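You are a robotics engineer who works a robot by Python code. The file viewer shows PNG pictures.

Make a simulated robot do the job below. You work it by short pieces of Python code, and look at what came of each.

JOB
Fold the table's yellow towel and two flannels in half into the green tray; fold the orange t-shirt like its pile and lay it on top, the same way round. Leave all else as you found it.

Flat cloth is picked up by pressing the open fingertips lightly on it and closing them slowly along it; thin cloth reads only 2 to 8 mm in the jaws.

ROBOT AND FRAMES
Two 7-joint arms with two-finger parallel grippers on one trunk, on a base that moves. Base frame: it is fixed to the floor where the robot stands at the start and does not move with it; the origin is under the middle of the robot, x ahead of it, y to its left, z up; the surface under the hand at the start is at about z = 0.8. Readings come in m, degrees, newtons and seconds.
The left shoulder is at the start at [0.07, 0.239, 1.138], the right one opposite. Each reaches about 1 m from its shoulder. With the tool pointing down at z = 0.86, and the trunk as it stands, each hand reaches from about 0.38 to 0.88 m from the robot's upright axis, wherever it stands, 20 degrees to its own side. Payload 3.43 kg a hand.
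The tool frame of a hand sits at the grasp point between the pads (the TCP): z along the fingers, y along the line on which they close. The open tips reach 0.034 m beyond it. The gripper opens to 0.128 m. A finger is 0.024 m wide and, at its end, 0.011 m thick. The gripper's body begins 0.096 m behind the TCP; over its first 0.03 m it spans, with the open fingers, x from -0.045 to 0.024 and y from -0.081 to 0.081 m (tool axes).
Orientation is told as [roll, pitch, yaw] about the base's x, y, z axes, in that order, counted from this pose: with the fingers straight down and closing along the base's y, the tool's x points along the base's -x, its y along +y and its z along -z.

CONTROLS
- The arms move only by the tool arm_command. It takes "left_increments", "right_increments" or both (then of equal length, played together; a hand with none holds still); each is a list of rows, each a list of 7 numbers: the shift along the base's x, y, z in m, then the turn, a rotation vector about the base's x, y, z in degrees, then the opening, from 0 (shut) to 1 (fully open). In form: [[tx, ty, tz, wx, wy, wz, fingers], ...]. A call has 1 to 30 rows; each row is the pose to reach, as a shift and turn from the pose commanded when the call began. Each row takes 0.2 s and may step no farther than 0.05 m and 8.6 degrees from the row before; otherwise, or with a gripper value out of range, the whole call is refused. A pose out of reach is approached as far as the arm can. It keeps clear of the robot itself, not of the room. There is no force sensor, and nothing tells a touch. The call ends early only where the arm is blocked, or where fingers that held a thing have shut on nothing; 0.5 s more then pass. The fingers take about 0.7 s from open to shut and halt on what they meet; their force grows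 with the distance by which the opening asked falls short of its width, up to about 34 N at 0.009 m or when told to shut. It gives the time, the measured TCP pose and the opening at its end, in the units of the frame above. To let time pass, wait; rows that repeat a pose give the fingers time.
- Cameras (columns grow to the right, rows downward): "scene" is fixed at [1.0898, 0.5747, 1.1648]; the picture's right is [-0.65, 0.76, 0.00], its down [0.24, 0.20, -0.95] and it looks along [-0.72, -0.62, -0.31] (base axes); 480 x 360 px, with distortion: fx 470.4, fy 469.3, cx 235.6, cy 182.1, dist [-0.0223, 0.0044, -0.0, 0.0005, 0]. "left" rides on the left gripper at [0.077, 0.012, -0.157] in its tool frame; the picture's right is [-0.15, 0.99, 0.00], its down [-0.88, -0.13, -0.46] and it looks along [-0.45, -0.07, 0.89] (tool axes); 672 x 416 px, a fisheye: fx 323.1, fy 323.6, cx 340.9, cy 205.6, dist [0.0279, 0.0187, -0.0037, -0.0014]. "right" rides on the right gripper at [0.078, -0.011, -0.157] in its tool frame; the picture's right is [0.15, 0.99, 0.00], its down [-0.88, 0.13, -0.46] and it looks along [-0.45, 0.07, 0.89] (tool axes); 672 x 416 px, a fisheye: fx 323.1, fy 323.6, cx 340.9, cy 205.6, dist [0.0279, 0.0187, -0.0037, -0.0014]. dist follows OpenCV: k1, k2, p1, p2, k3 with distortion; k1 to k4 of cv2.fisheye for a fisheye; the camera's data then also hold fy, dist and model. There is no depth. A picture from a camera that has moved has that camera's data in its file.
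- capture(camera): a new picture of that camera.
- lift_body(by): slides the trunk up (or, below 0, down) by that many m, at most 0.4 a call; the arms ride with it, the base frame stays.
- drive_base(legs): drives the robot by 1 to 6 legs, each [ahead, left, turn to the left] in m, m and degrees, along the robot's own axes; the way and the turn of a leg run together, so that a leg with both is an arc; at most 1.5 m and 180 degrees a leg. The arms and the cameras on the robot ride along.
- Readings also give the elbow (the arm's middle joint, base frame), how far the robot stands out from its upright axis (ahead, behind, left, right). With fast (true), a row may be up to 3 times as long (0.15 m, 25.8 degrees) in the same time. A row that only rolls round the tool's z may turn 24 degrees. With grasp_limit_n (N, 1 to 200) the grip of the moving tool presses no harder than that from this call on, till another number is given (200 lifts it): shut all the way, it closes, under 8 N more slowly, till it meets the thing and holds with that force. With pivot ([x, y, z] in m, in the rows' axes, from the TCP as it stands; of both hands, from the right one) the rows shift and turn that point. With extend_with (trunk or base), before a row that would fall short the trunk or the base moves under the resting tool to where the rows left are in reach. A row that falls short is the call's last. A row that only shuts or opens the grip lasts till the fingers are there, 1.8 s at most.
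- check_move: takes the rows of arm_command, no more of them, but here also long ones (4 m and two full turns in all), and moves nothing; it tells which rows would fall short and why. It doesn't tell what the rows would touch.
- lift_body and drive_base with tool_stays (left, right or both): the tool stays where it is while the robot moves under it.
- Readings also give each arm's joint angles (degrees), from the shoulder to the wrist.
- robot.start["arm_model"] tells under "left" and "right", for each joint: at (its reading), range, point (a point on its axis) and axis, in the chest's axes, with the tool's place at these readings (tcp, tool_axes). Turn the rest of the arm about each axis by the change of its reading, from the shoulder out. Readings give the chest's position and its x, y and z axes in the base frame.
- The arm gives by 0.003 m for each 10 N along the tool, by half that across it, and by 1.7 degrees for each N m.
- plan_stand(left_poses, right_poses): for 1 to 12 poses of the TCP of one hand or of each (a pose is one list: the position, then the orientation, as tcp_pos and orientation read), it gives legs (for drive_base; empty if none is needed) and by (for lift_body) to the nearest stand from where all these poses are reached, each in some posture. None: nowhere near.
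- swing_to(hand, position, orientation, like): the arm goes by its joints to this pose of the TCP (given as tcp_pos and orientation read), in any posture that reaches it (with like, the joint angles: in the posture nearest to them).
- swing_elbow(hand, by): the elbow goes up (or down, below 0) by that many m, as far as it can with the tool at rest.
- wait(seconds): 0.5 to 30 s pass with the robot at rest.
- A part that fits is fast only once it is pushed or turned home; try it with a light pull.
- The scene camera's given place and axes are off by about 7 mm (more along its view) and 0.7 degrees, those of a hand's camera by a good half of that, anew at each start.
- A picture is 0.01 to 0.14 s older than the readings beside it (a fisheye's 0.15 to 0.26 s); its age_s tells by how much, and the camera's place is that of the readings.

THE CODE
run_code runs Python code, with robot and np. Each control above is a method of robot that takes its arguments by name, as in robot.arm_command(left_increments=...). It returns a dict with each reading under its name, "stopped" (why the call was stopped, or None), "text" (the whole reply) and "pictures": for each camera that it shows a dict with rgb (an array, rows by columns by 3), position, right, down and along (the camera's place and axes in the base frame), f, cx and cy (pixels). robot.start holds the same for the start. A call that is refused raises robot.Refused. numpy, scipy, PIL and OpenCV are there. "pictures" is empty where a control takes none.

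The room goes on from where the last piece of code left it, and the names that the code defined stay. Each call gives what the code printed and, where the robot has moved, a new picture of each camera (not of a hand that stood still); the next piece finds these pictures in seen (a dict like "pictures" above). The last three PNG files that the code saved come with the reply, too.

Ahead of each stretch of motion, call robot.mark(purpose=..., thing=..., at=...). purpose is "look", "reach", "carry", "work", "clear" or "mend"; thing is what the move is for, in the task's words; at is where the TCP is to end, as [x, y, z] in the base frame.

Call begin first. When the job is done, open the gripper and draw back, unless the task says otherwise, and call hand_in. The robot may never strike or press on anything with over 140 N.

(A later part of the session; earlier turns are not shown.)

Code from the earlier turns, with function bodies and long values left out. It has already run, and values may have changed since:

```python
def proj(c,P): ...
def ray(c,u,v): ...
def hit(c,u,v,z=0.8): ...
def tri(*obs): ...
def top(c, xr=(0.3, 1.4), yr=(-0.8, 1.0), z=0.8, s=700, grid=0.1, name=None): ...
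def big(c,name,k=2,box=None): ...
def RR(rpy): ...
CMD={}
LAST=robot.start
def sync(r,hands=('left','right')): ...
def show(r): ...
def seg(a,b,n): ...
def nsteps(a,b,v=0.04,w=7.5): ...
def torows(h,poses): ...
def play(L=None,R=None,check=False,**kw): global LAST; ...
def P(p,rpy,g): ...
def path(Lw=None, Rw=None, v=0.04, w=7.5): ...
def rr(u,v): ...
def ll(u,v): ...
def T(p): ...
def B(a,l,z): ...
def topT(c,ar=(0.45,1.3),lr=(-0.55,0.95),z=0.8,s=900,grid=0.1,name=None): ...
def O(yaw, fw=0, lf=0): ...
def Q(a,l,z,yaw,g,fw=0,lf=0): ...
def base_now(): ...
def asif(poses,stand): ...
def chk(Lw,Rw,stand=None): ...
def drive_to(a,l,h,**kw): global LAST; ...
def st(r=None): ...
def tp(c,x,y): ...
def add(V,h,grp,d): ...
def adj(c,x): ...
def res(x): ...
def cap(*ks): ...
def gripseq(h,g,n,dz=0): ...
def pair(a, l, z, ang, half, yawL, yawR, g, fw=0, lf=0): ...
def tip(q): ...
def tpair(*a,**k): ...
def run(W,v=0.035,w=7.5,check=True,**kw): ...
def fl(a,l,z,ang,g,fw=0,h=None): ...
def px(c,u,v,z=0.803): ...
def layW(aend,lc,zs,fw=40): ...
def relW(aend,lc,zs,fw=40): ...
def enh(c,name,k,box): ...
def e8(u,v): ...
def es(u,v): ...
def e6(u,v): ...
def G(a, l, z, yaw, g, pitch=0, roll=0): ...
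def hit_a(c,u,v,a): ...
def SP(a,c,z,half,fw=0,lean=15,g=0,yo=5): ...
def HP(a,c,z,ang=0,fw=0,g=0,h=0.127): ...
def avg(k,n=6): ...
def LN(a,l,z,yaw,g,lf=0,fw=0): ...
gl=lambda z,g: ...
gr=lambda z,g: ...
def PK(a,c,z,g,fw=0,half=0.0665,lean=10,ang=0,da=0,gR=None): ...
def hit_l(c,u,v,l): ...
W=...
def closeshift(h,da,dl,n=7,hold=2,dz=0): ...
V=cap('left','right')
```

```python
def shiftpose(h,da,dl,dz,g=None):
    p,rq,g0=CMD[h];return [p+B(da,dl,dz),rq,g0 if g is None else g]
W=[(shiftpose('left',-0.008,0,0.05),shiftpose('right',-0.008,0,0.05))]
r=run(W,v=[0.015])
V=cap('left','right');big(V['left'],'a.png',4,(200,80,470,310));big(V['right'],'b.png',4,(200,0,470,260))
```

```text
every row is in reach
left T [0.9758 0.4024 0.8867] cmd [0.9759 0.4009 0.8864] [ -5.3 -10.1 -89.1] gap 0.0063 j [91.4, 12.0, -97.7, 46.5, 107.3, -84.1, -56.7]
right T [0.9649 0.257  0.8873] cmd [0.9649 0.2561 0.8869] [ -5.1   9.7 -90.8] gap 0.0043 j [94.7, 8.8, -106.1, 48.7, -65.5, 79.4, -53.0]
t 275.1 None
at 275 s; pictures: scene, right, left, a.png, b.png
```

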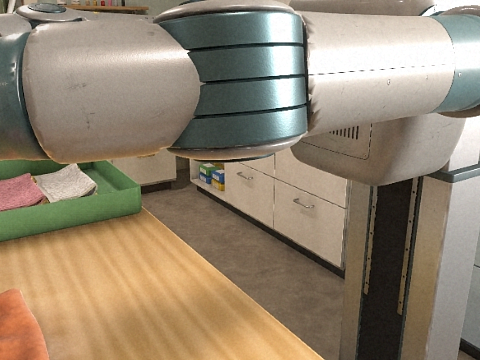

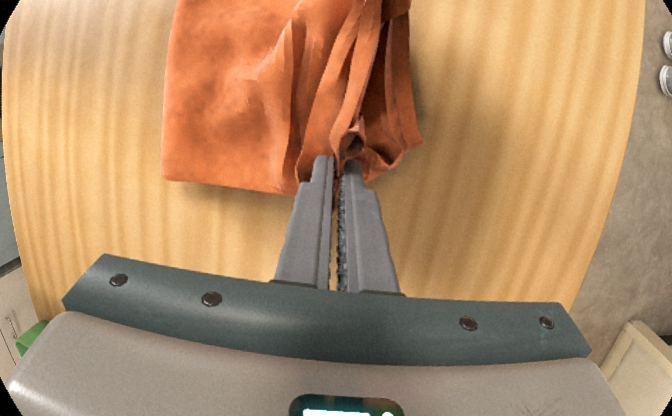

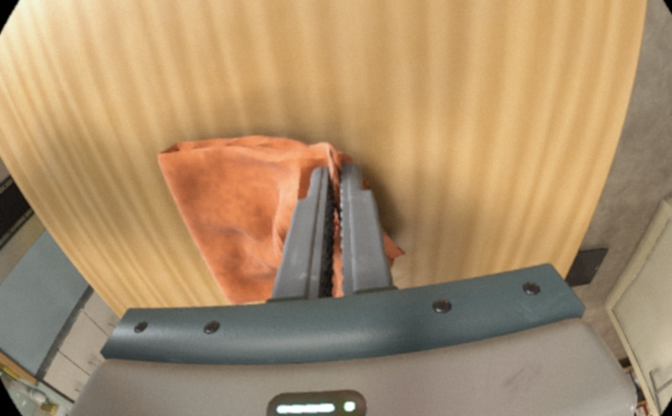

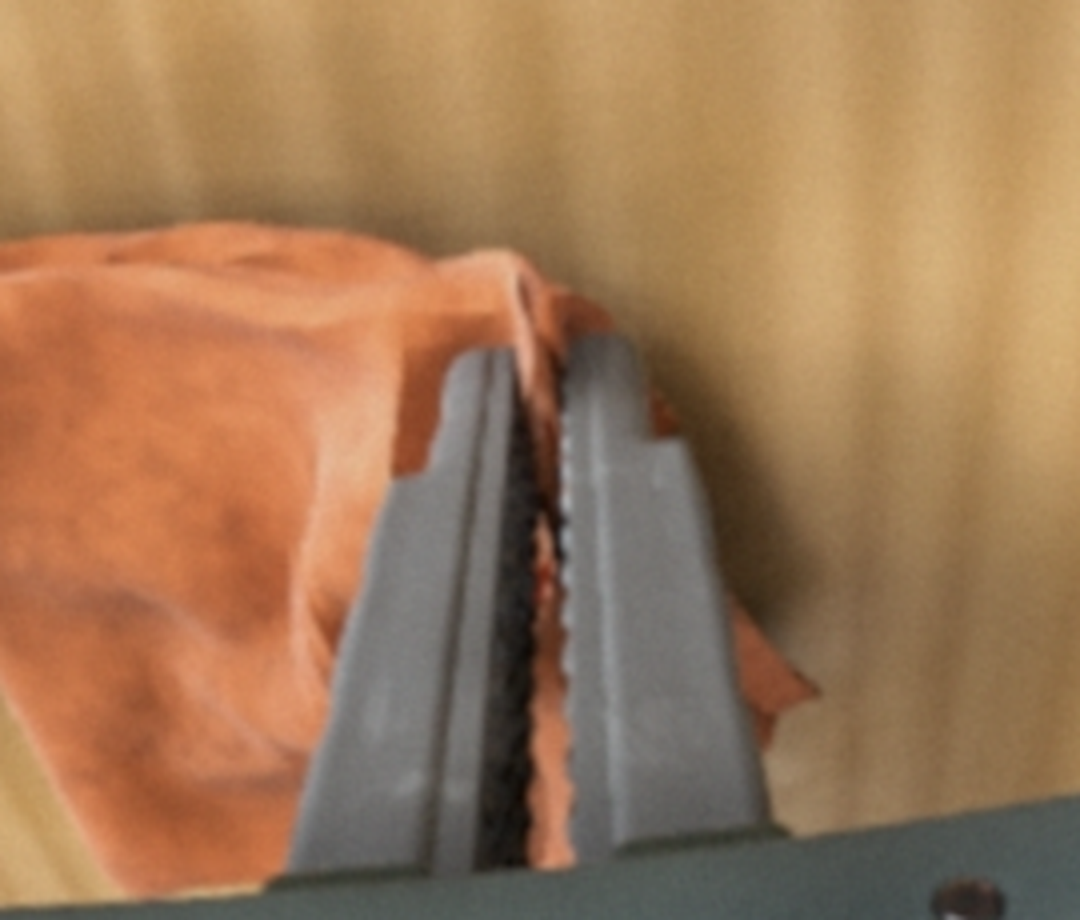

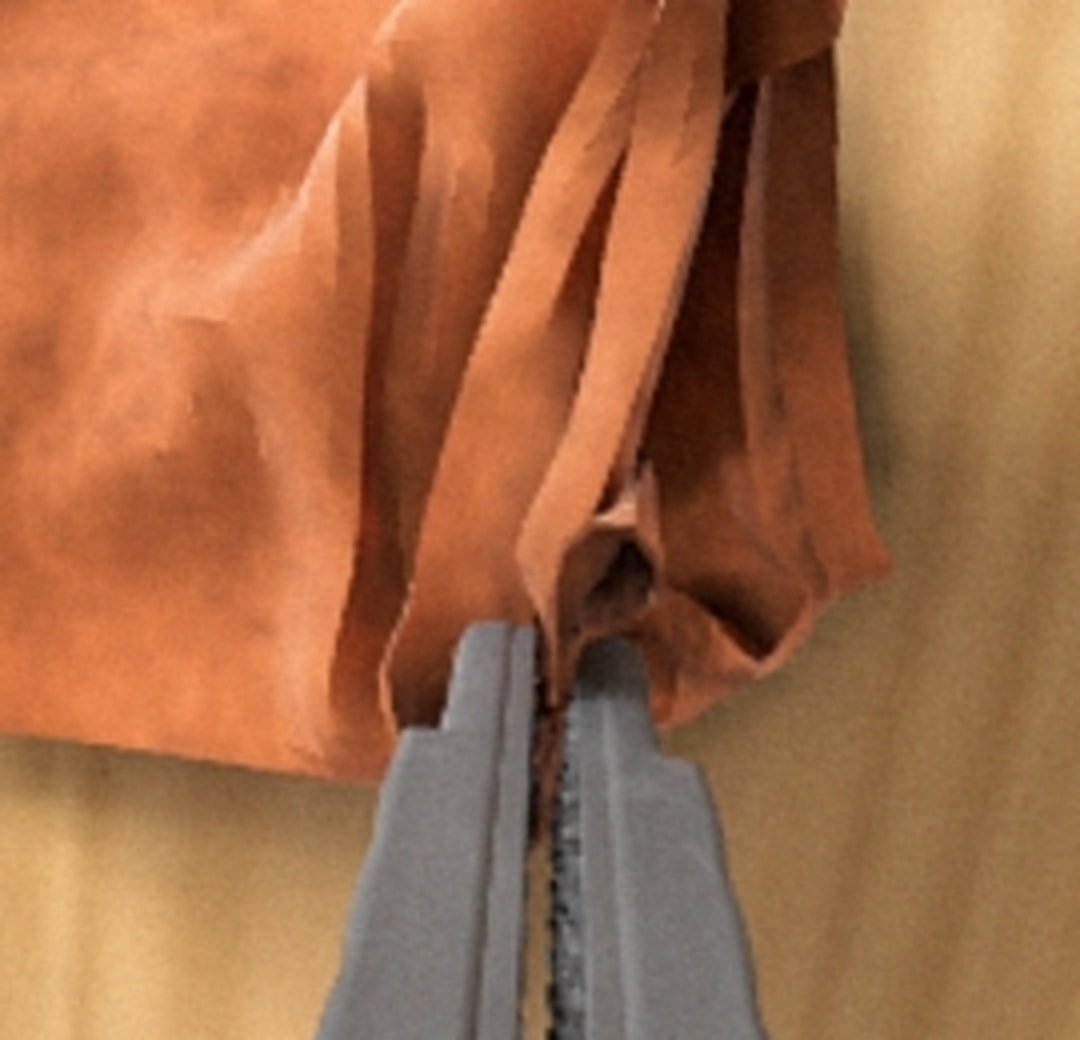

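```python
VL,VR=V['left'],V['right']
def eL(u,v):return(VL,200+u/4-.4,80+v/4-.4)
def eR(u,v):return(VR,200+u/4-.4,v/4-.4)
p,e=tri(eL(820,692),eR(890,570));print('neck R',T(p).round(4),e)
for z in(0.805,0.815,0.825):print(z,[px(*eR(u,v),z)[:2] for u,v in[(890,570),(765,672),(670,725),(835,60),(812,595)]])
topT(VR,(0.9,1.08),(0.2,0.38),z=0.815,s=5000,grid=0.02,name='a.png')
```

```text
neck R [1.0176 0.2875 0.8171] [0.000785984773202291, 0.0007859847732025563]
0.805 [array([1.0209, 0.2866]), array([1.0004, 0.2628]), array([0.9838, 0.2494]), array([0.9949, 0.382 ]), array([1.0067, 0.2792])]
0.815 [array([1.0189, 0.2872]), array([0.9992, 0.2644]), array([0.9833, 0.2515]), array([0.9939, 0.3788]), array([1.0053, 0.2801])]
0.825 [array([1.0168, 0.2878]), array([0.998, 0.266]), array([0.9827, 0.2536]), array([0.9929, 0.3756]), array([1.0038, 0.281 ])]
at 275 s; pictures: a.png
```

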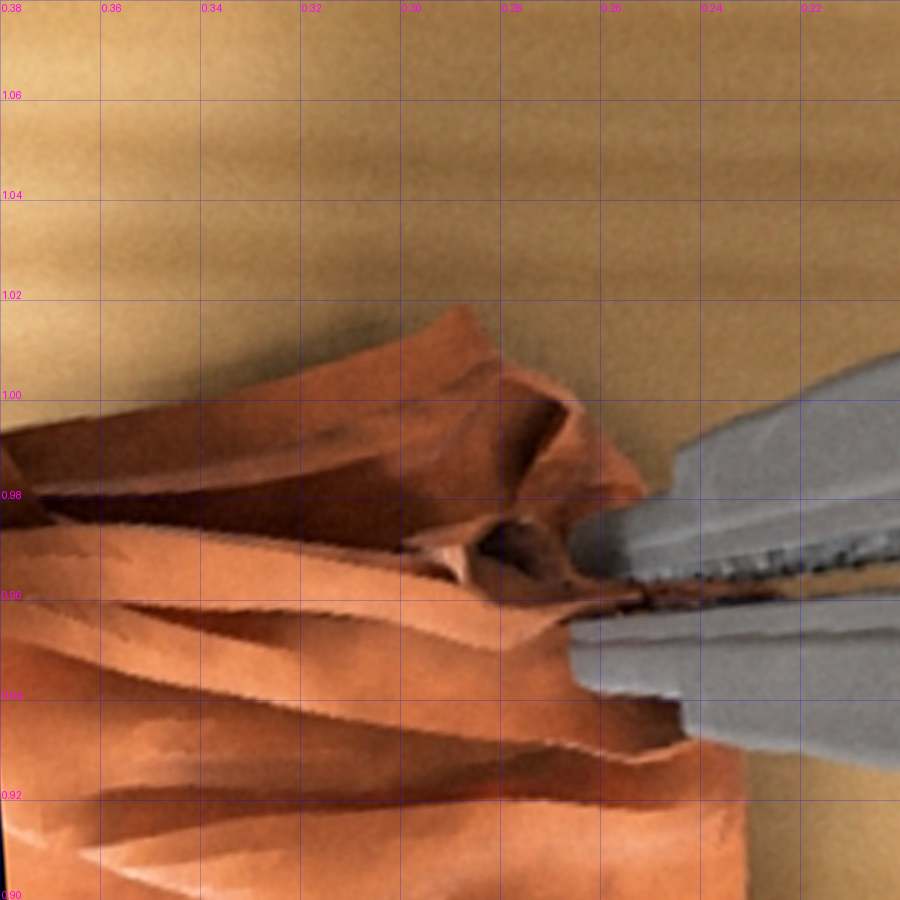

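```python
robot.mark(purpose='mend',thing='orange t-shirt',at=B(0.996,0.268,0.836).tolist())
W=[(None,G(0.970,0.264,0.842,-90,0,9)),(None,G(0.9965,0.269,0.846,-90,0.56,7)),(None,G(0.9965,0.272,0.818,-90,0.56,6)),(None,G(0.9965,0.272,0.8025,-90,0.56,6))]
r=run(W,v=[0.008,0.006,0.012,0.006])
V=cap('left','right');big(V['right'],'b.png',4,(200,0,470,260))
```

```text
every row is in reach
left T [0.9751 0.4025 0.8868] cmd [0.9759 0.4009 0.8864] [ -5.3 -10.2 -89.1] gap 0.0063 j [91.4, 11.8, -97.7, 46.1, 107.4, -84.1, -56.8]
right T [0.9963 0.2689 0.8431] cmd [0.9965 0.2684 0.8363] [ -0.6   6.3 -90.2] gap 0.072 j [91.1, 1.9, -109.6, 36.9, -67.9, 76.1, -57.5]
t 278.2 None
at 278 s; pictures: scene, right, b.png
```

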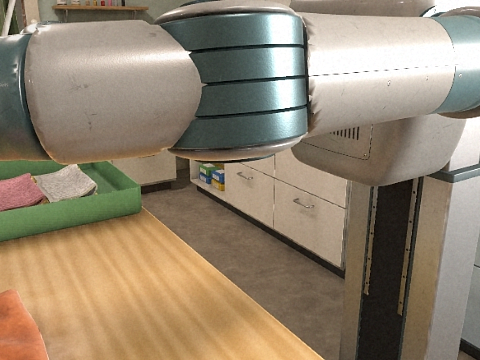

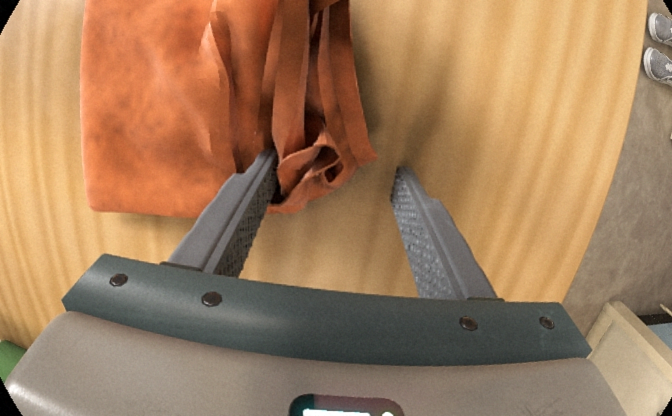

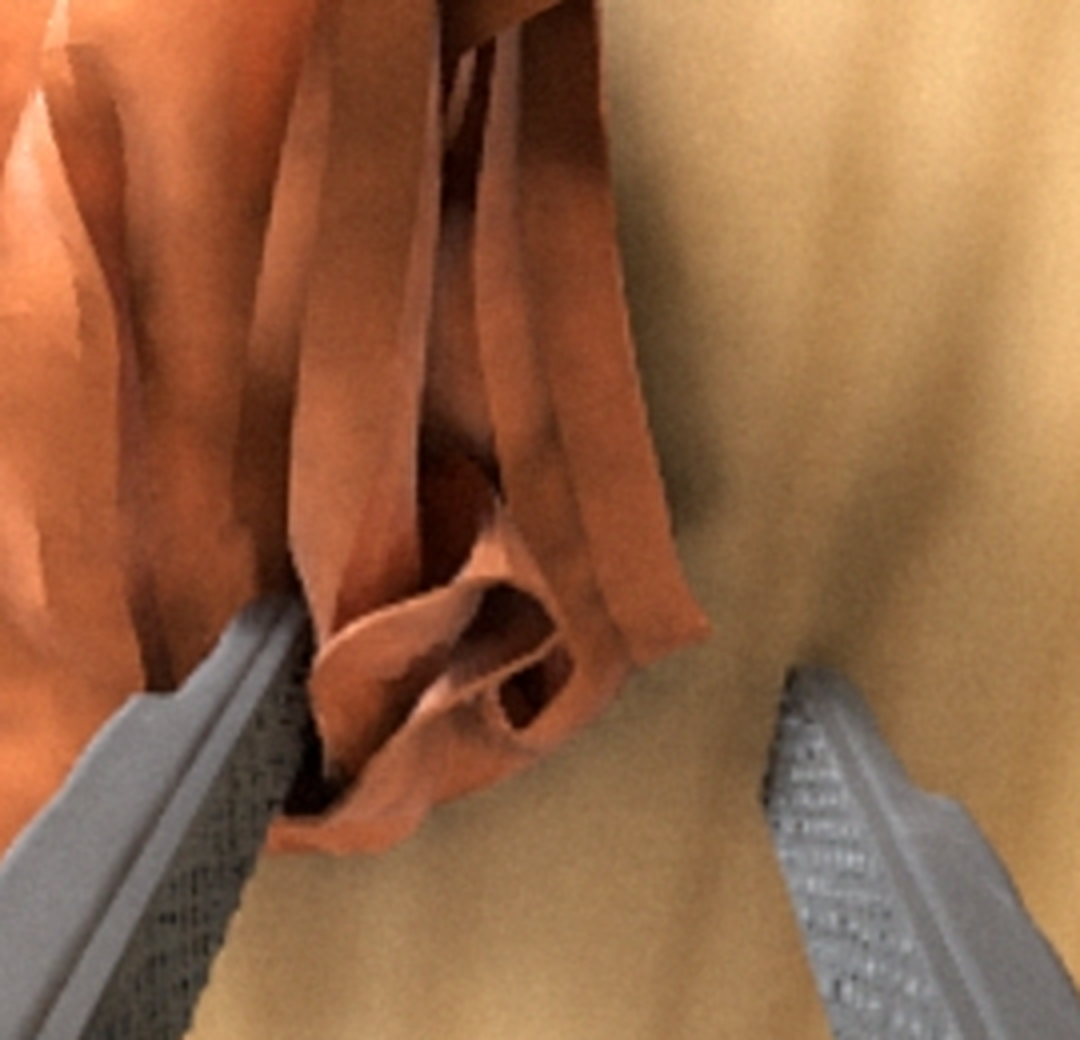

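```python
r=play(None,closeshift('right',-0.028,0,n=9,hold=2,dz=0.001));st()
big(cap('right')['right'],'a.png',4,(200,0,470,260))
if r['right_finger_gap']>0.003:
    r=run([(None,G(0.962,0.268,0.855,-90,0,8))],v=[0.014])
V=cap('left','right');big(V['left'],'c.png',4,(200,80,470,310));big(V['right'],'b.png',4,(200,0,470,260))
```

```text
left T [0.9754 0.4023 0.8868] cmd [0.9759 0.4009 0.8864] [ -5.3 -10.2 -89.1] gap 0.0063 j [91.4, 11.9, -97.6, 46.2, 107.4, -84.2, -56.8]
right T [0.9699 0.2694 0.8441] cmd [0.9685 0.2684 0.8373] [  0.6   6.3 -90.1] gap 0.007 j [93.6, 7.4, -110.8, 52.4, -70.2, 71.5, -48.4]
t 280.9 None
every row is in reach
left T [0.9759 0.4024 0.8867] cmd [0.9759 0.4009 0.8864] [ -5.3 -10.2 -89.1] gap 0.0063 j [91.5, 11.9, -97.6, 46.4, 107.4, -84.2, -56.7]
right T [0.9612 0.2637 0.8895] cmd [0.962  0.2633 0.8887] [ -0.1   7.7 -90.1] gap 0.0063 j [97.3, 10.3, -108.9, 57.0, -68.6, 73.9, -46.9]
t 282.4 None
at 283 s; pictures: scene, right, a.png, c.png, b.png
```

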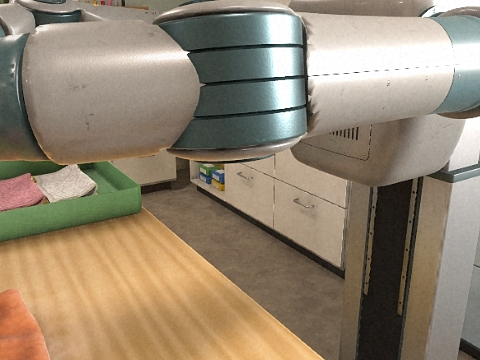

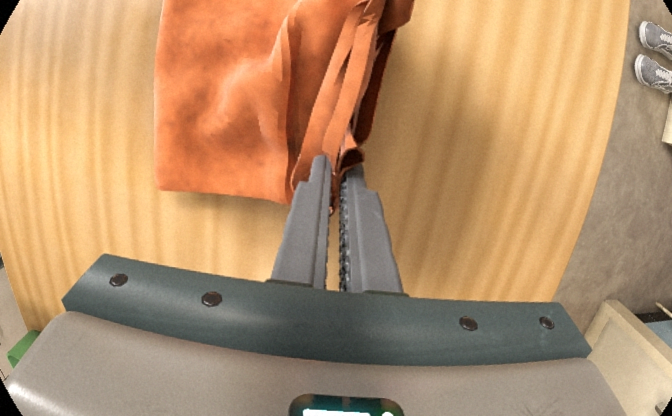

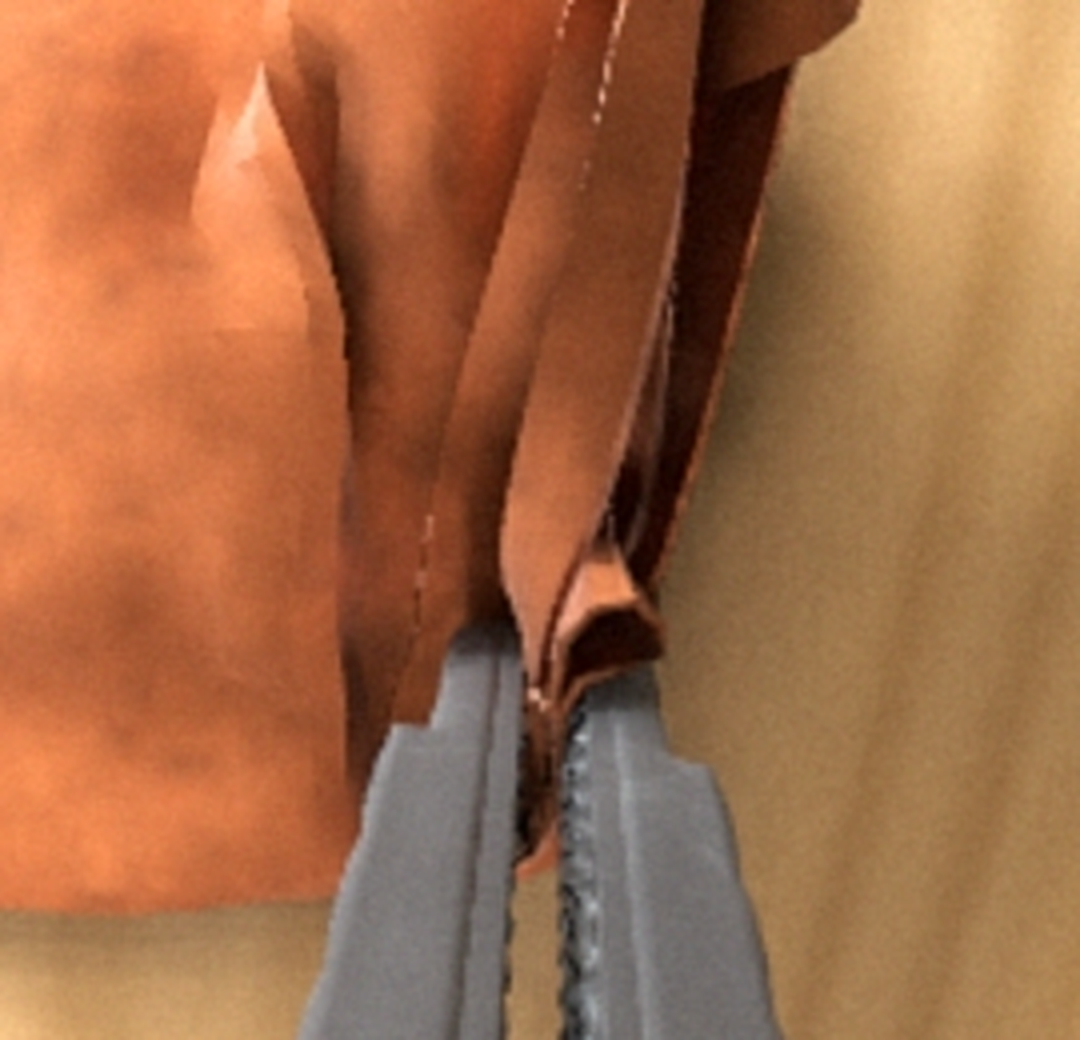

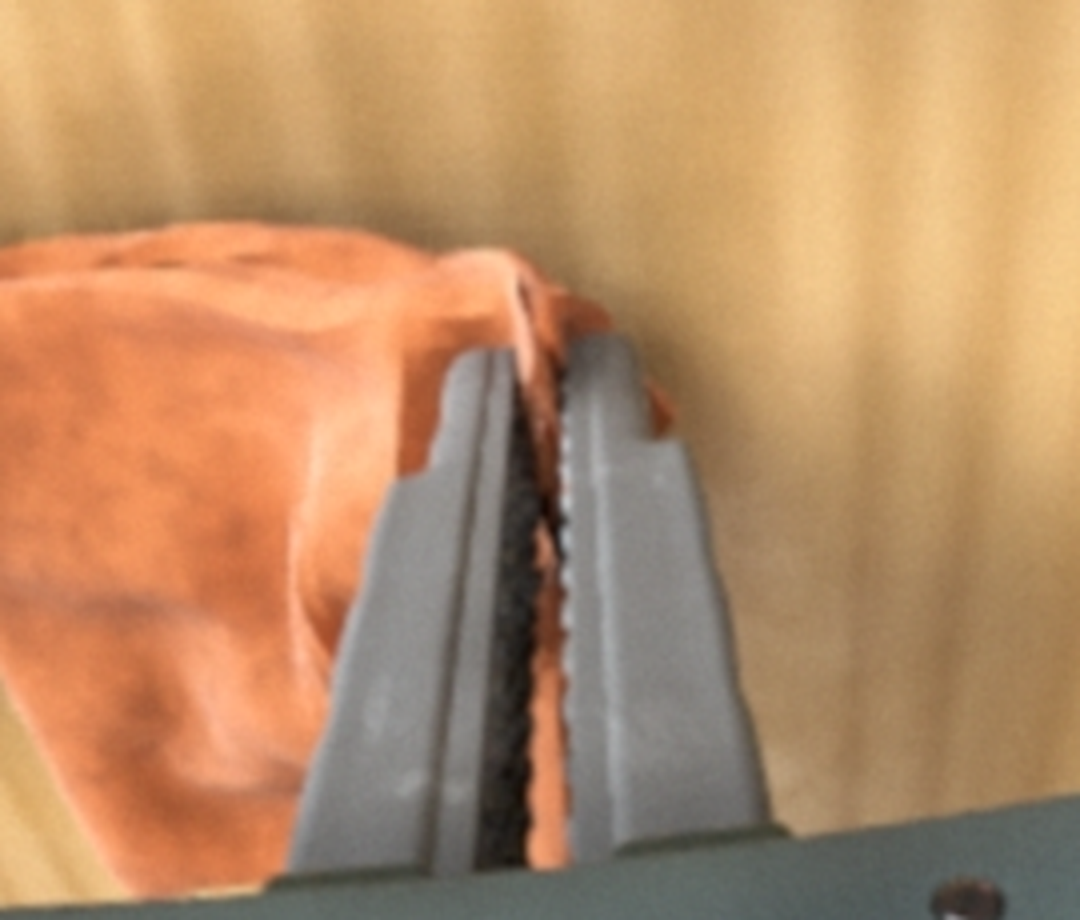

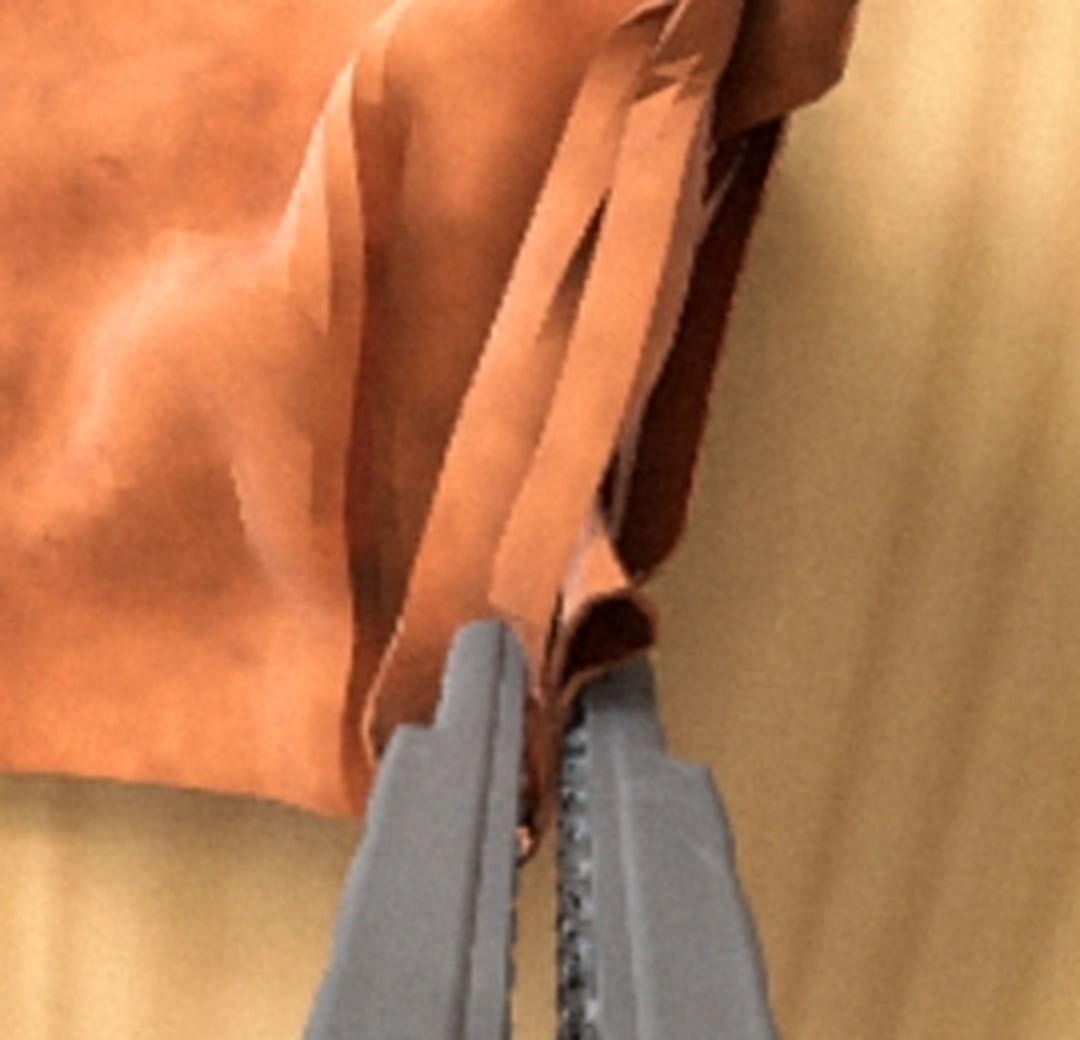

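```python
robot.mark(purpose='carry',thing='orange t-shirt',at=B(0.98,-0.222,0.885).tolist())
hk=0.0637
def PH(a,c,z,g=0,fw=0,ang=0): return PK(a,c,z,g,fw,half=hk,lean=9.5,ang=ang)
W=[PH(0.935,0.3315,0.91,0,0,4),PH(0.875,0.3315,0.975,0,4,2),PH(0.83,0.33,1.03,0,8,0),PH(0.82,0.31,1.085,0,12,0)]
r=run(W,v=[0.022,0.025,0.025,0.025])
V=cap('left','right','scene');enh(V['scene'],'a.png',5,(0,20,140,260))
```

```text
every row is in reach
left T [0.8123 0.3804 1.1186] cmd [0.813  0.3793 1.1178] [ 12.1  -9.2 -92. ] gap 0.0063 j [115.8, 28.8, -93.6, 99.6, 105.5, -82.0, -20.0]
right T [0.8126 0.2413 1.1184] cmd [0.813  0.2407 1.1178] [ 12.2   9.3 -88.1] gap 0.0063 j [123.7, 27.1, -105.0, 99.5, -68.4, 73.6, -21.7]
t 286.3 None
at 287 s; pictures: scene, right, left, a.png
```

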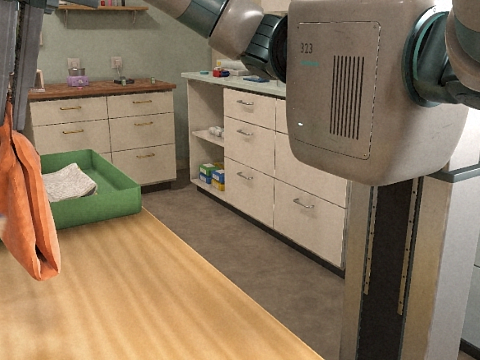

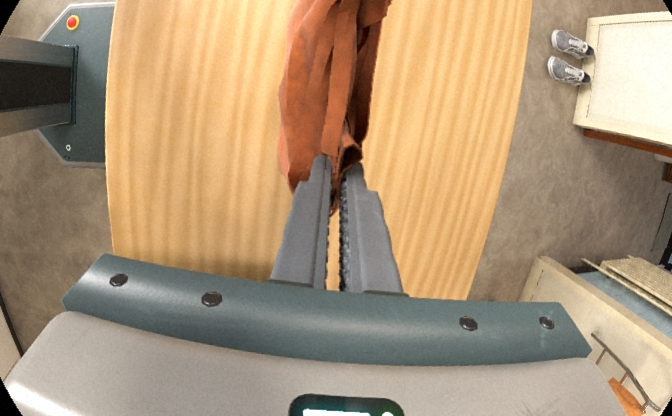

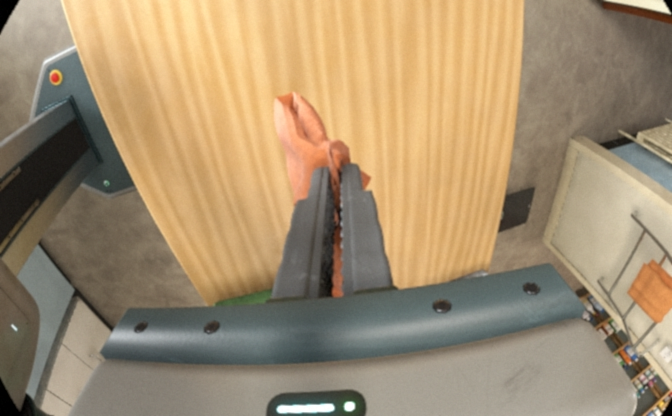

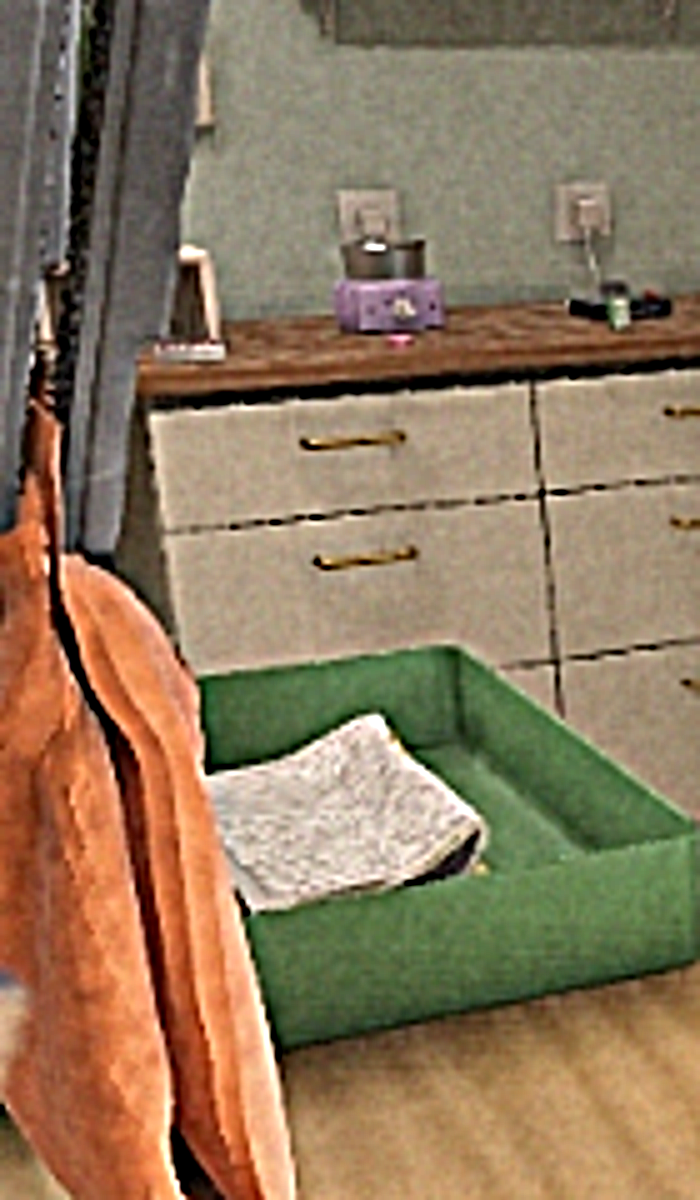

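```python
def PP(a,c,z,g=0,fw=0,leanL=14,leanR=5,ang=0):
    l=PK(a,c,z,g,fw,half=hk,lean=leanL,ang=ang)[0];r_=PK(a,c,z,g,fw,half=hk,lean=leanR,ang=ang)[1];return (l,r_)
cp=-0.2905
Wover=[PP(1.05,-0.27,1.085,0,45),PP(1.16,cp,1.06,0,62)]
Wlay=[PP(1.165,cp,1.015,0,62),PP(1.135,cp,0.985,0,60),PP(1.075,cp,0.925,0,54),PP(1.035,cp,0.88,0,48),PP(1.02,cp,0.862,0,46)]
Wrel=[PP(1.017,cp,0.864,0.17,46),PP(0.965,cp,0.885,0.2,46)]
p1=np.array([0.86,-0.518,0.718]);p2=np.array([0.695,-0.52,1.19]);pole=p1+np.linspace(-0.3,1.6,60)[:,None]*(p2-p1)
def clearance(E,Wr,S):
    pts=np.vstack([S+np.linspace(0,1,20)[:,None]*(E-S),E+np.linspace(0,1,20)[:,None]*(Wr-E)])
    return np.linalg.norm(pts[:,None]-pole[None],axis=-1).min()
def predict(pose,stand,up=10):
    h=np.radians(stand[2]);S=np.array([stand[0]+0.07*np.cos(h)+0.239*np.sin(h),stand[1]+0.07*np.sin(h)-0.239*np.cos(h),1.138])
    Wr=T(pose[0]+pose[1].apply([0,0,0.236]));d=np.linalg.norm(Wr-S);u=(Wr-S)/d
    x=(0.43**2-0.338**2+d*d)/(2*d);rho=np.sqrt(max(0.43**2-x*x,0));n=np.cross(u,[0,0,1]);n/=np.linalg.norm(n);m=np.cross(n,u)
    E=S+u*x+rho*(n*np.cos(np.radians(up))+m*np.sin(np.radians(up)));return round(d,3),E.round(2),round(clearance(E,Wr,S),3)
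for stand in[(0.245,0.12,-22),(0.245,0.10,-18)]:
    W=Wover+Wlay+Wrel;chk([w[0] for w in W],[w[1] for w in W],stand)
    print([predict(w[1],stand) for w in(Wover[0],Wlay[0],Wlay[-1],Wrel[-1])])
print(T(np.array(LAST['right_elbow'])),predict(CMD['right'],(0.2,0.3,0),25))
```

```text
every row is in reach
[(np.float64(0.693), array([ 0.53, -0.41,  1.24]), np.float64(0.132)), (np.float64(0.75), array([ 0.59, -0.34,  1.15]), np.float64(0.163)), (np.float64(0.662), array([ 0.5 , -0.45,  1.12]), np.float64(0.118)), (np.float64(0.609), array([ 0.46, -0.49,  1.14]), np.float64(0.12))]
every row is in reach
[(np.float64(0.67), array([ 0.53, -0.44,  1.25]), np.float64(0.111)), (np.float64(0.727), array([ 0.59, -0.39,  1.16]), np.float64(0.132)), (np.float64(0.638), array([ 0.51, -0.48,  1.12]), np.float64(0.106)), (np.float64(0.585), array([ 0.47, -0.51,  1.14]), np.float64(0.111))]
[ 0.60545733 -0.09968659  1.351     ] (np.float64(0.555), array([ 0.6 , -0.09,  1.37]), np.float64(0.43))
at 287 s; pictures: scene
```

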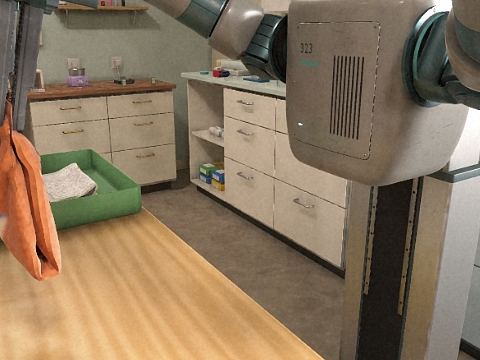

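```python
r=drive_to(0.243,0.12,-22);st()
r=run(Wover,v=[0.035,0.03],w=6)
if r:
    print(T(np.array(r['right_elbow'])),clearance(T(np.array(r['right_elbow'])),T(CMD['right'][0]+CMD['right'][1].apply([0,0,0.236])),np.array([0.22,-0.13,1.138])))
```

```text
base [0.242 0.122 0.   ] -21.8 stopped None [0.66, 0.3, 0.49, 0.48]
left T [ 0.839  -0.0385  1.1186] cmd [ 0.839  -0.0385  1.1186] [  12.2   -9.3 -114.1] gap 0.0063 j [115.9, 28.9, -93.6, 99.7, 105.5, -82.0, -19.9]
right T [ 0.7869 -0.1675  1.1185] cmd [ 0.7869 -0.1675  1.1185] [  12.3    9.3 -110.1] gap 0.0063 j [123.7, 27.1, -105.0, 99.6, -68.4, 73.5, -21.7]
t 289.4 None
every row is in reach
left T [ 1.1322 -0.2193  1.0745] cmd [ 1.1309 -0.2186  1.0755] [  62.5   -6.6 -102.3] gap 0.0063 j [103.1, 1.7, -111.0, 53.8, 50.2, -54.4, -2.0]
right T [ 1.1321 -0.3569  1.075 ] cmd [ 1.1301 -0.3572  1.0759] [ 61.9   2.4 -85.7] gap 0.006 j [94.7, 14.6, -91.9, 38.5, -80.8, 31.1, -94.0]
t 293.6 None
[ 0.58208279 -0.35400653  1.171     ] 0.1574267567615855
at 294 s; pictures: scene, right, left
```

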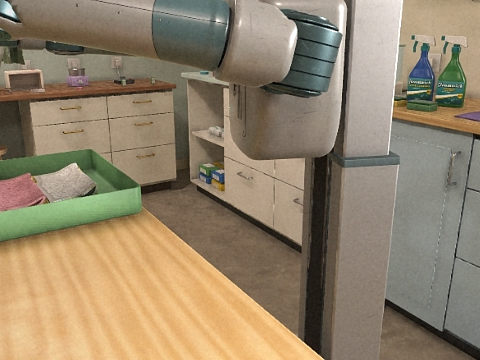

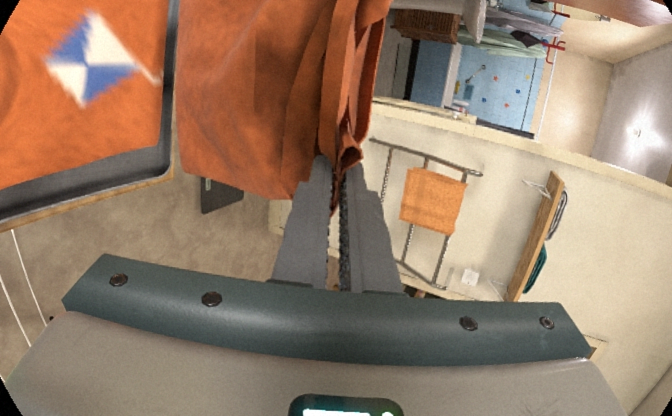

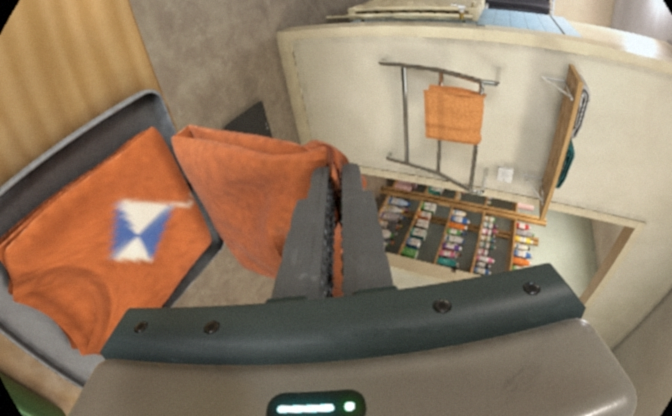

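```python
V=cap('left','right');VL,VR=V['left'],V['right']
for z in(0.88,0.89,0.90):print(z,px(VL,172,139,z),px(VL,188,125,z),px(VR,183,172,z),px(VR,178,60,z))
print('pile far corners',px(VL,154,126,0.837),px(VL,212,243,0.837),px(VR,158,143,0.837))
print(tri((VL,137,232),(VR,86,65)),T(tri((VL,137,232),(VR,86,65))[0]),T(tri((VL,212,243),(VR,158,143))[0]))
topT(VL,(0.9,1.3),(-0.5,-0.1),z=0.837,s=2000,grid=0.05,name='a.png');topT(VR,(0.9,1.3),(-0.5,-0.1),z=0.837,s=2000,grid=0.05,name='b.png')
```

```text
0.88 [ 1.1641 -0.2143  0.88  ] [ 1.1871 -0.2123  0.88  ] [ 1.1776 -0.4016  0.88  ] [ 1.1685 -0.292   0.88  ]
0.89 [ 1.1586 -0.2101  0.89  ] [ 1.1808 -0.2082  0.89  ] [ 1.1703 -0.3977  0.89  ] [ 1.1615 -0.2922  0.89  ]
0.9 [ 1.1532 -0.206   0.9   ] [ 1.1745 -0.2041  0.9   ] [ 1.163  -0.3937  0.9   ] [ 1.1546 -0.2924  0.9   ]
pile far corners [ 1.1741 -0.2075  0.837 ] [ 1.1708 -0.3836  0.837 ] [ 1.1753 -0.3787  0.837 ]
(array([ 0.95612182, -0.61802131,  0.82806619]), [0.00030587317520429076, 0.00030587317520411713]) [ 1.0992779  -0.2961543   0.82806619] [ 1.16752761 -0.37572313  0.84676807]
at 297 s; pictures: a.png, b.png
```

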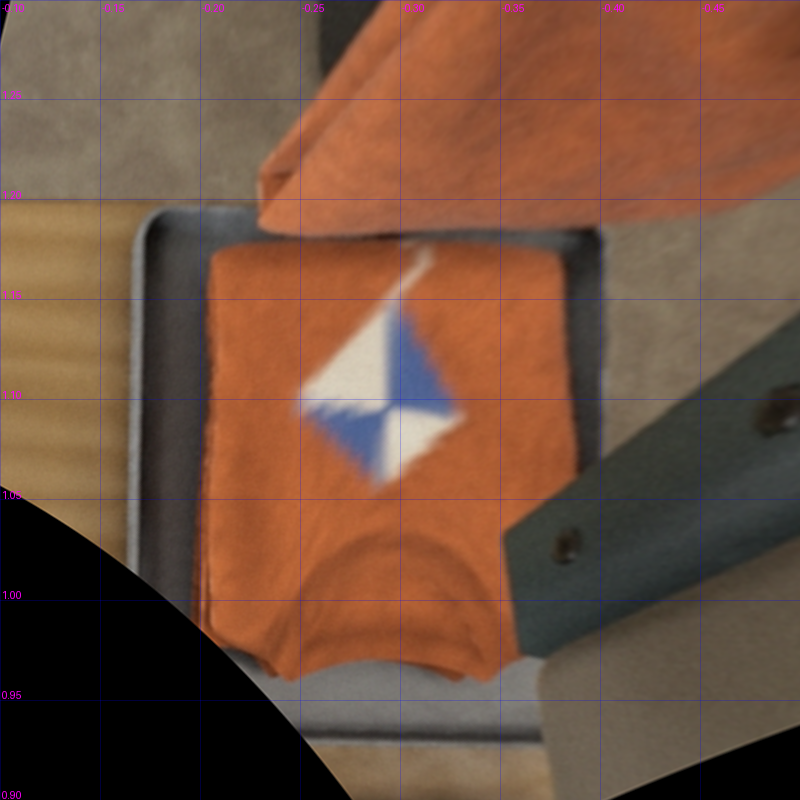

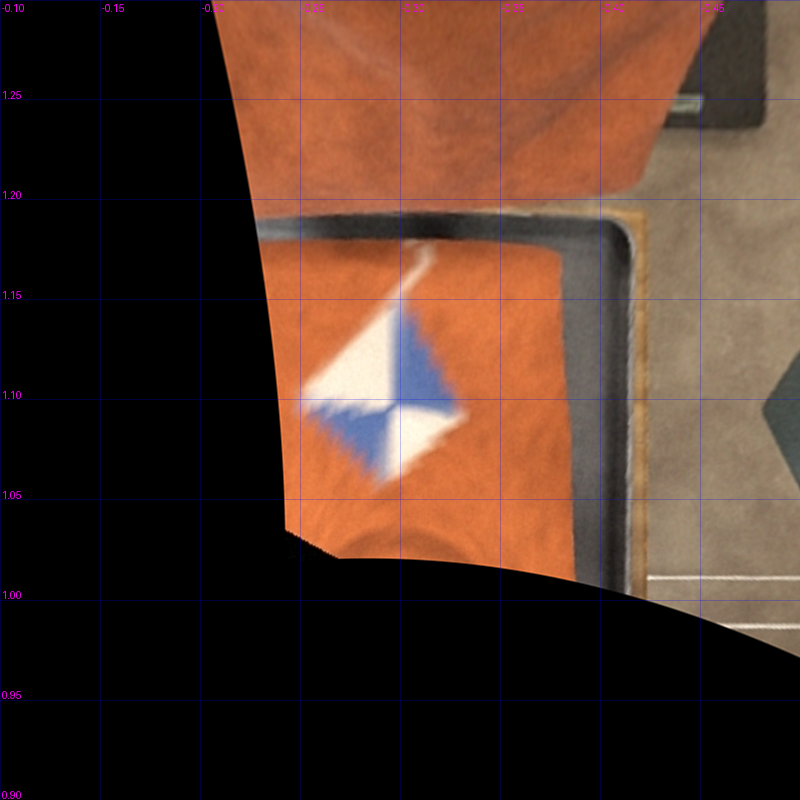

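```python
cp=-0.2855
Wlay=[PP(1.171,cp,1.012,0,62),PP(1.162,cp,0.997,0,62),PP(1.125,cp,0.972,0,60),PP(1.068,cp,0.922,0,55),PP(1.03,cp,0.88,0,50),PP(1.016,cp,0.862,0,48)]
r=run(Wlay,v=[0.02,0.015,0.02,0.02,0.018,0.012],w=6)
if r:
    print(T(np.array(r['right_elbow'])),clearance(T(np.array(r['right_elbow'])),T(CMD['right'][0]+CMD['right'][1].apply([0,0,0.236])),np.array([0.22,-0.13,1.138])))
    V=cap('left','right');big(V['left'],'a.png',3,(180,40,560,320));big(V['right'],'b.png',3,(180,0,560,280))
```

```text
every row is in reach
left T [ 0.9922 -0.214   0.883 ] cmd [ 0.9915 -0.2136  0.8841] [  48.9   -9.3 -100.7] gap 0.0063 j [94.7, 4.4, -114.1, 77.6, 45.5, -63.6, 19.7]
right T [ 0.9918 -0.352   0.8843] cmd [ 0.9908 -0.3522  0.8847] [ 48.1   3.6 -86.2] gap 0.006 j [92.1, 31.6, -109.3, 75.1, -105.9, 27.1, -56.2]
t 305.0 None
[ 0.49908797 -0.45207212  1.141     ] 0.1221683114072291
at 305 s; pictures: scene, right, left, a.png, b.png
```

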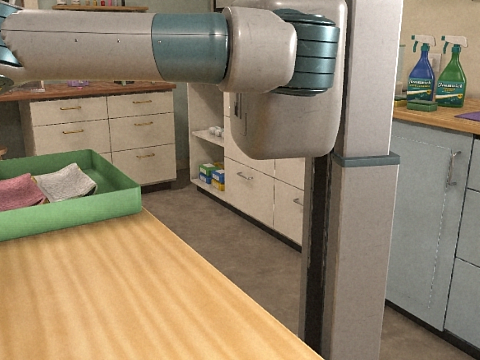

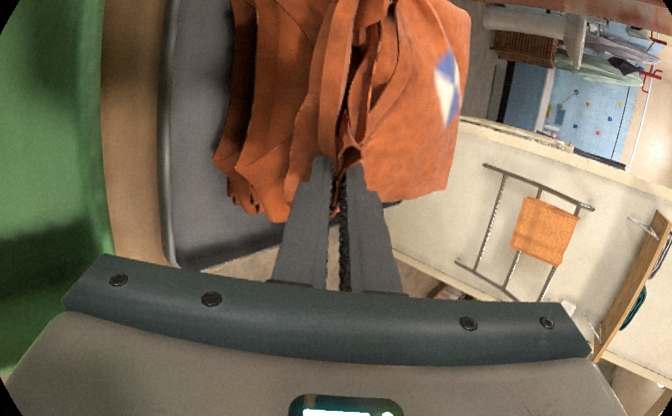

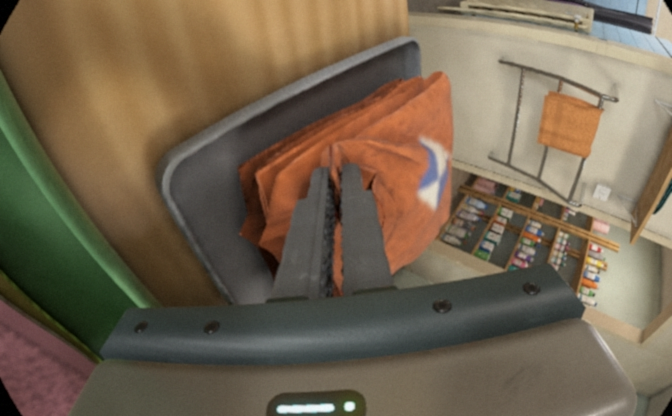

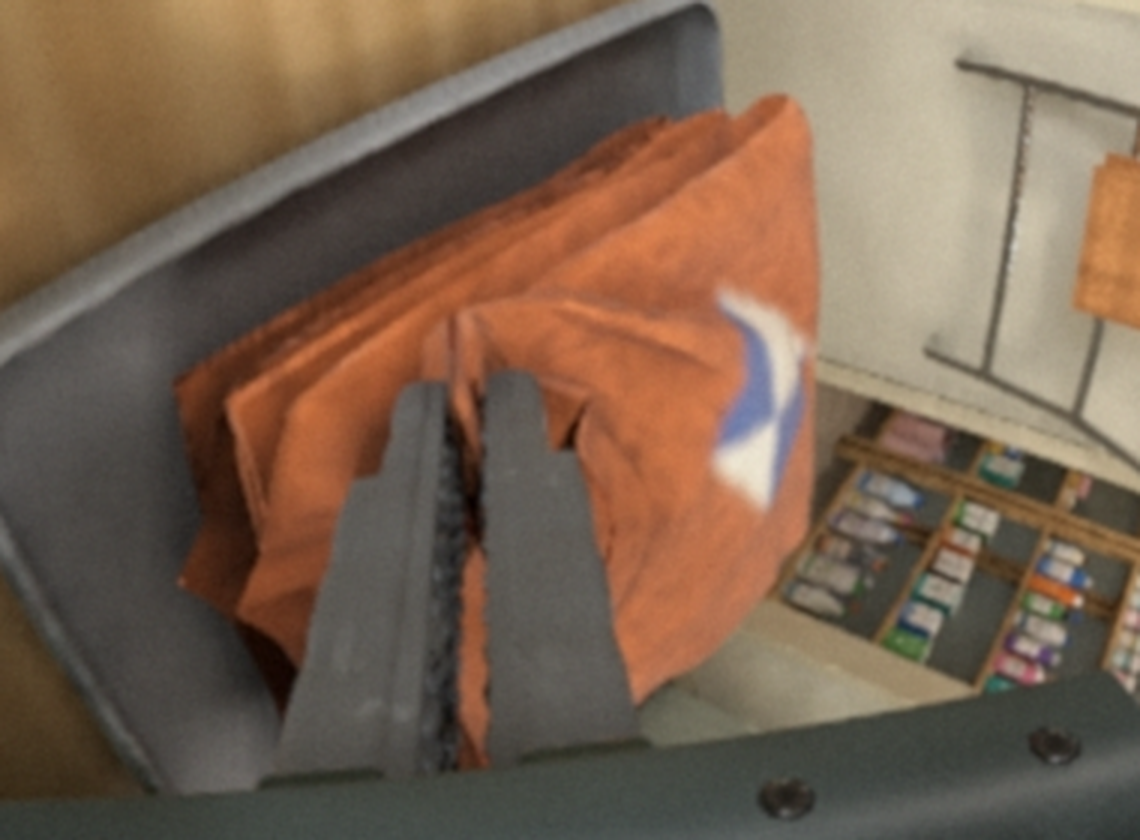

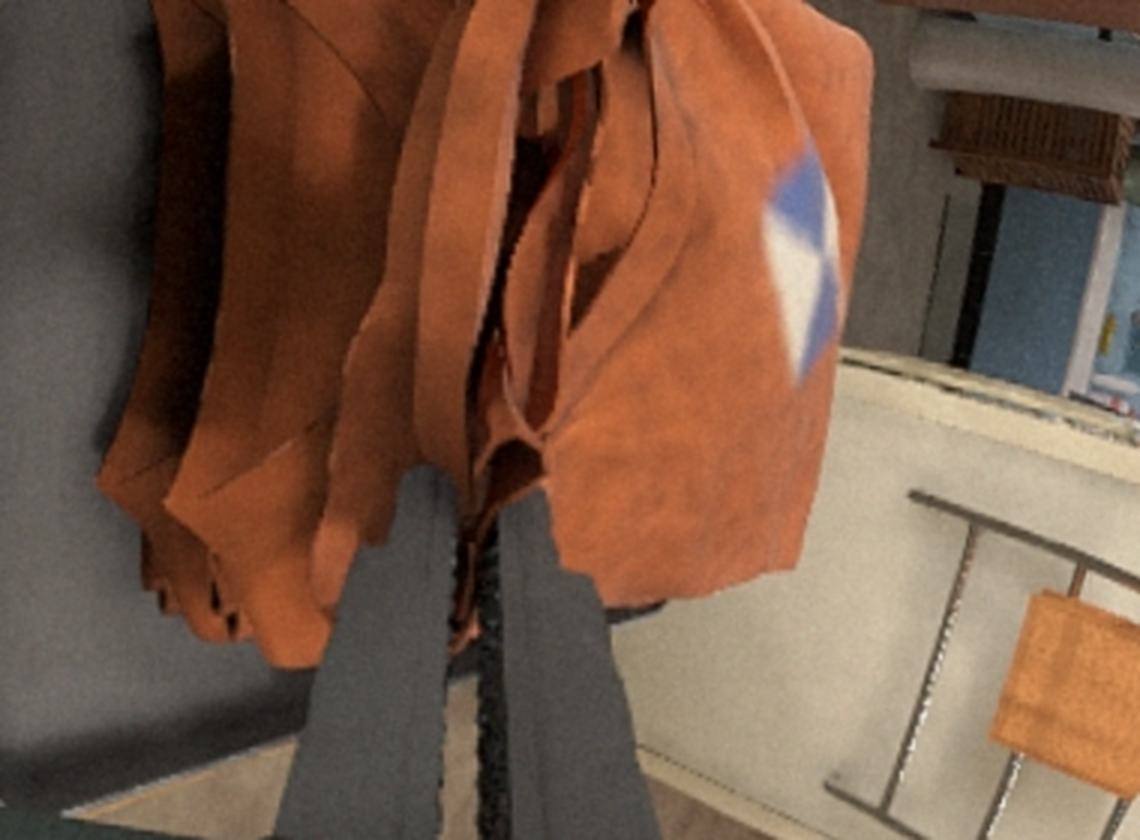

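```python
VL,VR=V['left'],V['right']
for k,o in {'far left':((VL,445,76),(VR,468,12)),'kite c':((VL,180+778/3,40+420/3),(VR,180+824/3,258/3)),'kite top':((VL,180+715/3,40+460/3),(VR,180+765/3,205/3)),'kite L':((VL,180+720/3,40+290/3),(VR,180+808/3,140/3)),'kite R':((VL,180+768/3,40+508/3),(VR,180+800/3,385/3))}.items():
    p,e=tri(*o);print(k,T(p).round(3),np.round(e,4))
for z in(0.84,0.85,0.86):print(z,px(VR,446,189,z),px(VL,438,72,z),px(VL,180+720/3,40+112/3,0.83))
```

```text
far left [ 1.174 -0.202  0.863] [0.0001 0.0001]
kite c [ 1.12  -0.281  0.885] [0.0004 0.0004]
kite top [ 1.084 -0.273  0.882] [0.0006 0.0006]
kite L [ 1.13  -0.247  0.864] [0.0046 0.0046]
kite R [ 1.118 -0.316  0.885] [0.0005 0.0005]
0.84 [ 1.2815 -0.4113  0.84  ] [ 1.2085 -0.2121  0.84  ] [ 1.186  -0.2127  0.83  ]
0.85 [ 1.2529 -0.4032  0.85  ] [ 1.187  -0.2041  0.85  ] [ 1.186  -0.2127  0.83  ]
0.86 [ 1.2244 -0.3952  0.86  ] [ 1.1654 -0.196   0.86  ] [ 1.186  -0.2127  0.83  ]
at 305 s; pictures: none, as the robot has not moved
```

```python
robot.mark(purpose='clear',thing='orange t-shirt',at=B(0.93,-0.22,1.08).tolist())
W=[PP(1.006,cp,0.858,0,52),PP(1.003,cp,0.860,0.16,52),PP(0.965,cp,0.862,0.17,52),PP(0.945,cp,0.885,0.2,48),(tip(Q(0.92,-0.15,0.97,-90,0.5,22,-8)),tip(Q(0.93,-0.30,0.97,-90,0.5,22,3))),(tip(Q(0.86,0.0,1.06,-90,1,0)),tip(Q(0.94,-0.24,1.04,-95,1,6)))]
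L,R=path([w[0] for w in W],[w[1] for w in W],v=0.02)
print(min(predict(x,(0.242,0.122,-21.8))[2] for x in R))
r=run(W,v=[0.006,0.002,0.01,0.015,0.035,0.04])
if r:
    V20=cap('left','right');topT(V20['right'],(0.9,1.25),(-0.47,-0.12),z=0.86,s=2600,grid=0.05,name='a.png');topT(V20['left'],(0.5,1.25),(-0.47,0.05),z=0.84,s=1400,grid=0.05,name='b.png')
```

```text
0.126
every row is in reach
left T [ 8.6030e-01 -5.0000e-04  1.0933e+00] cmd [0.86  0.    1.094] [  0.1   0.  -90.1] gap 0.128 j [111.6, 26.6, -92.8, 90.4, 109.1, -96.7, -3.9]
right T [ 0.9374 -0.2399  1.0733] cmd [ 0.9364 -0.24    1.0738] [  6.1   0.4 -94.8] gap 0.128 j [110.5, 9.7, -105.6, 52.0, -69.1, 87.4, -66.9]
t 310.4 None
at 310 s; pictures: scene, right, left, a.png, b.png
```

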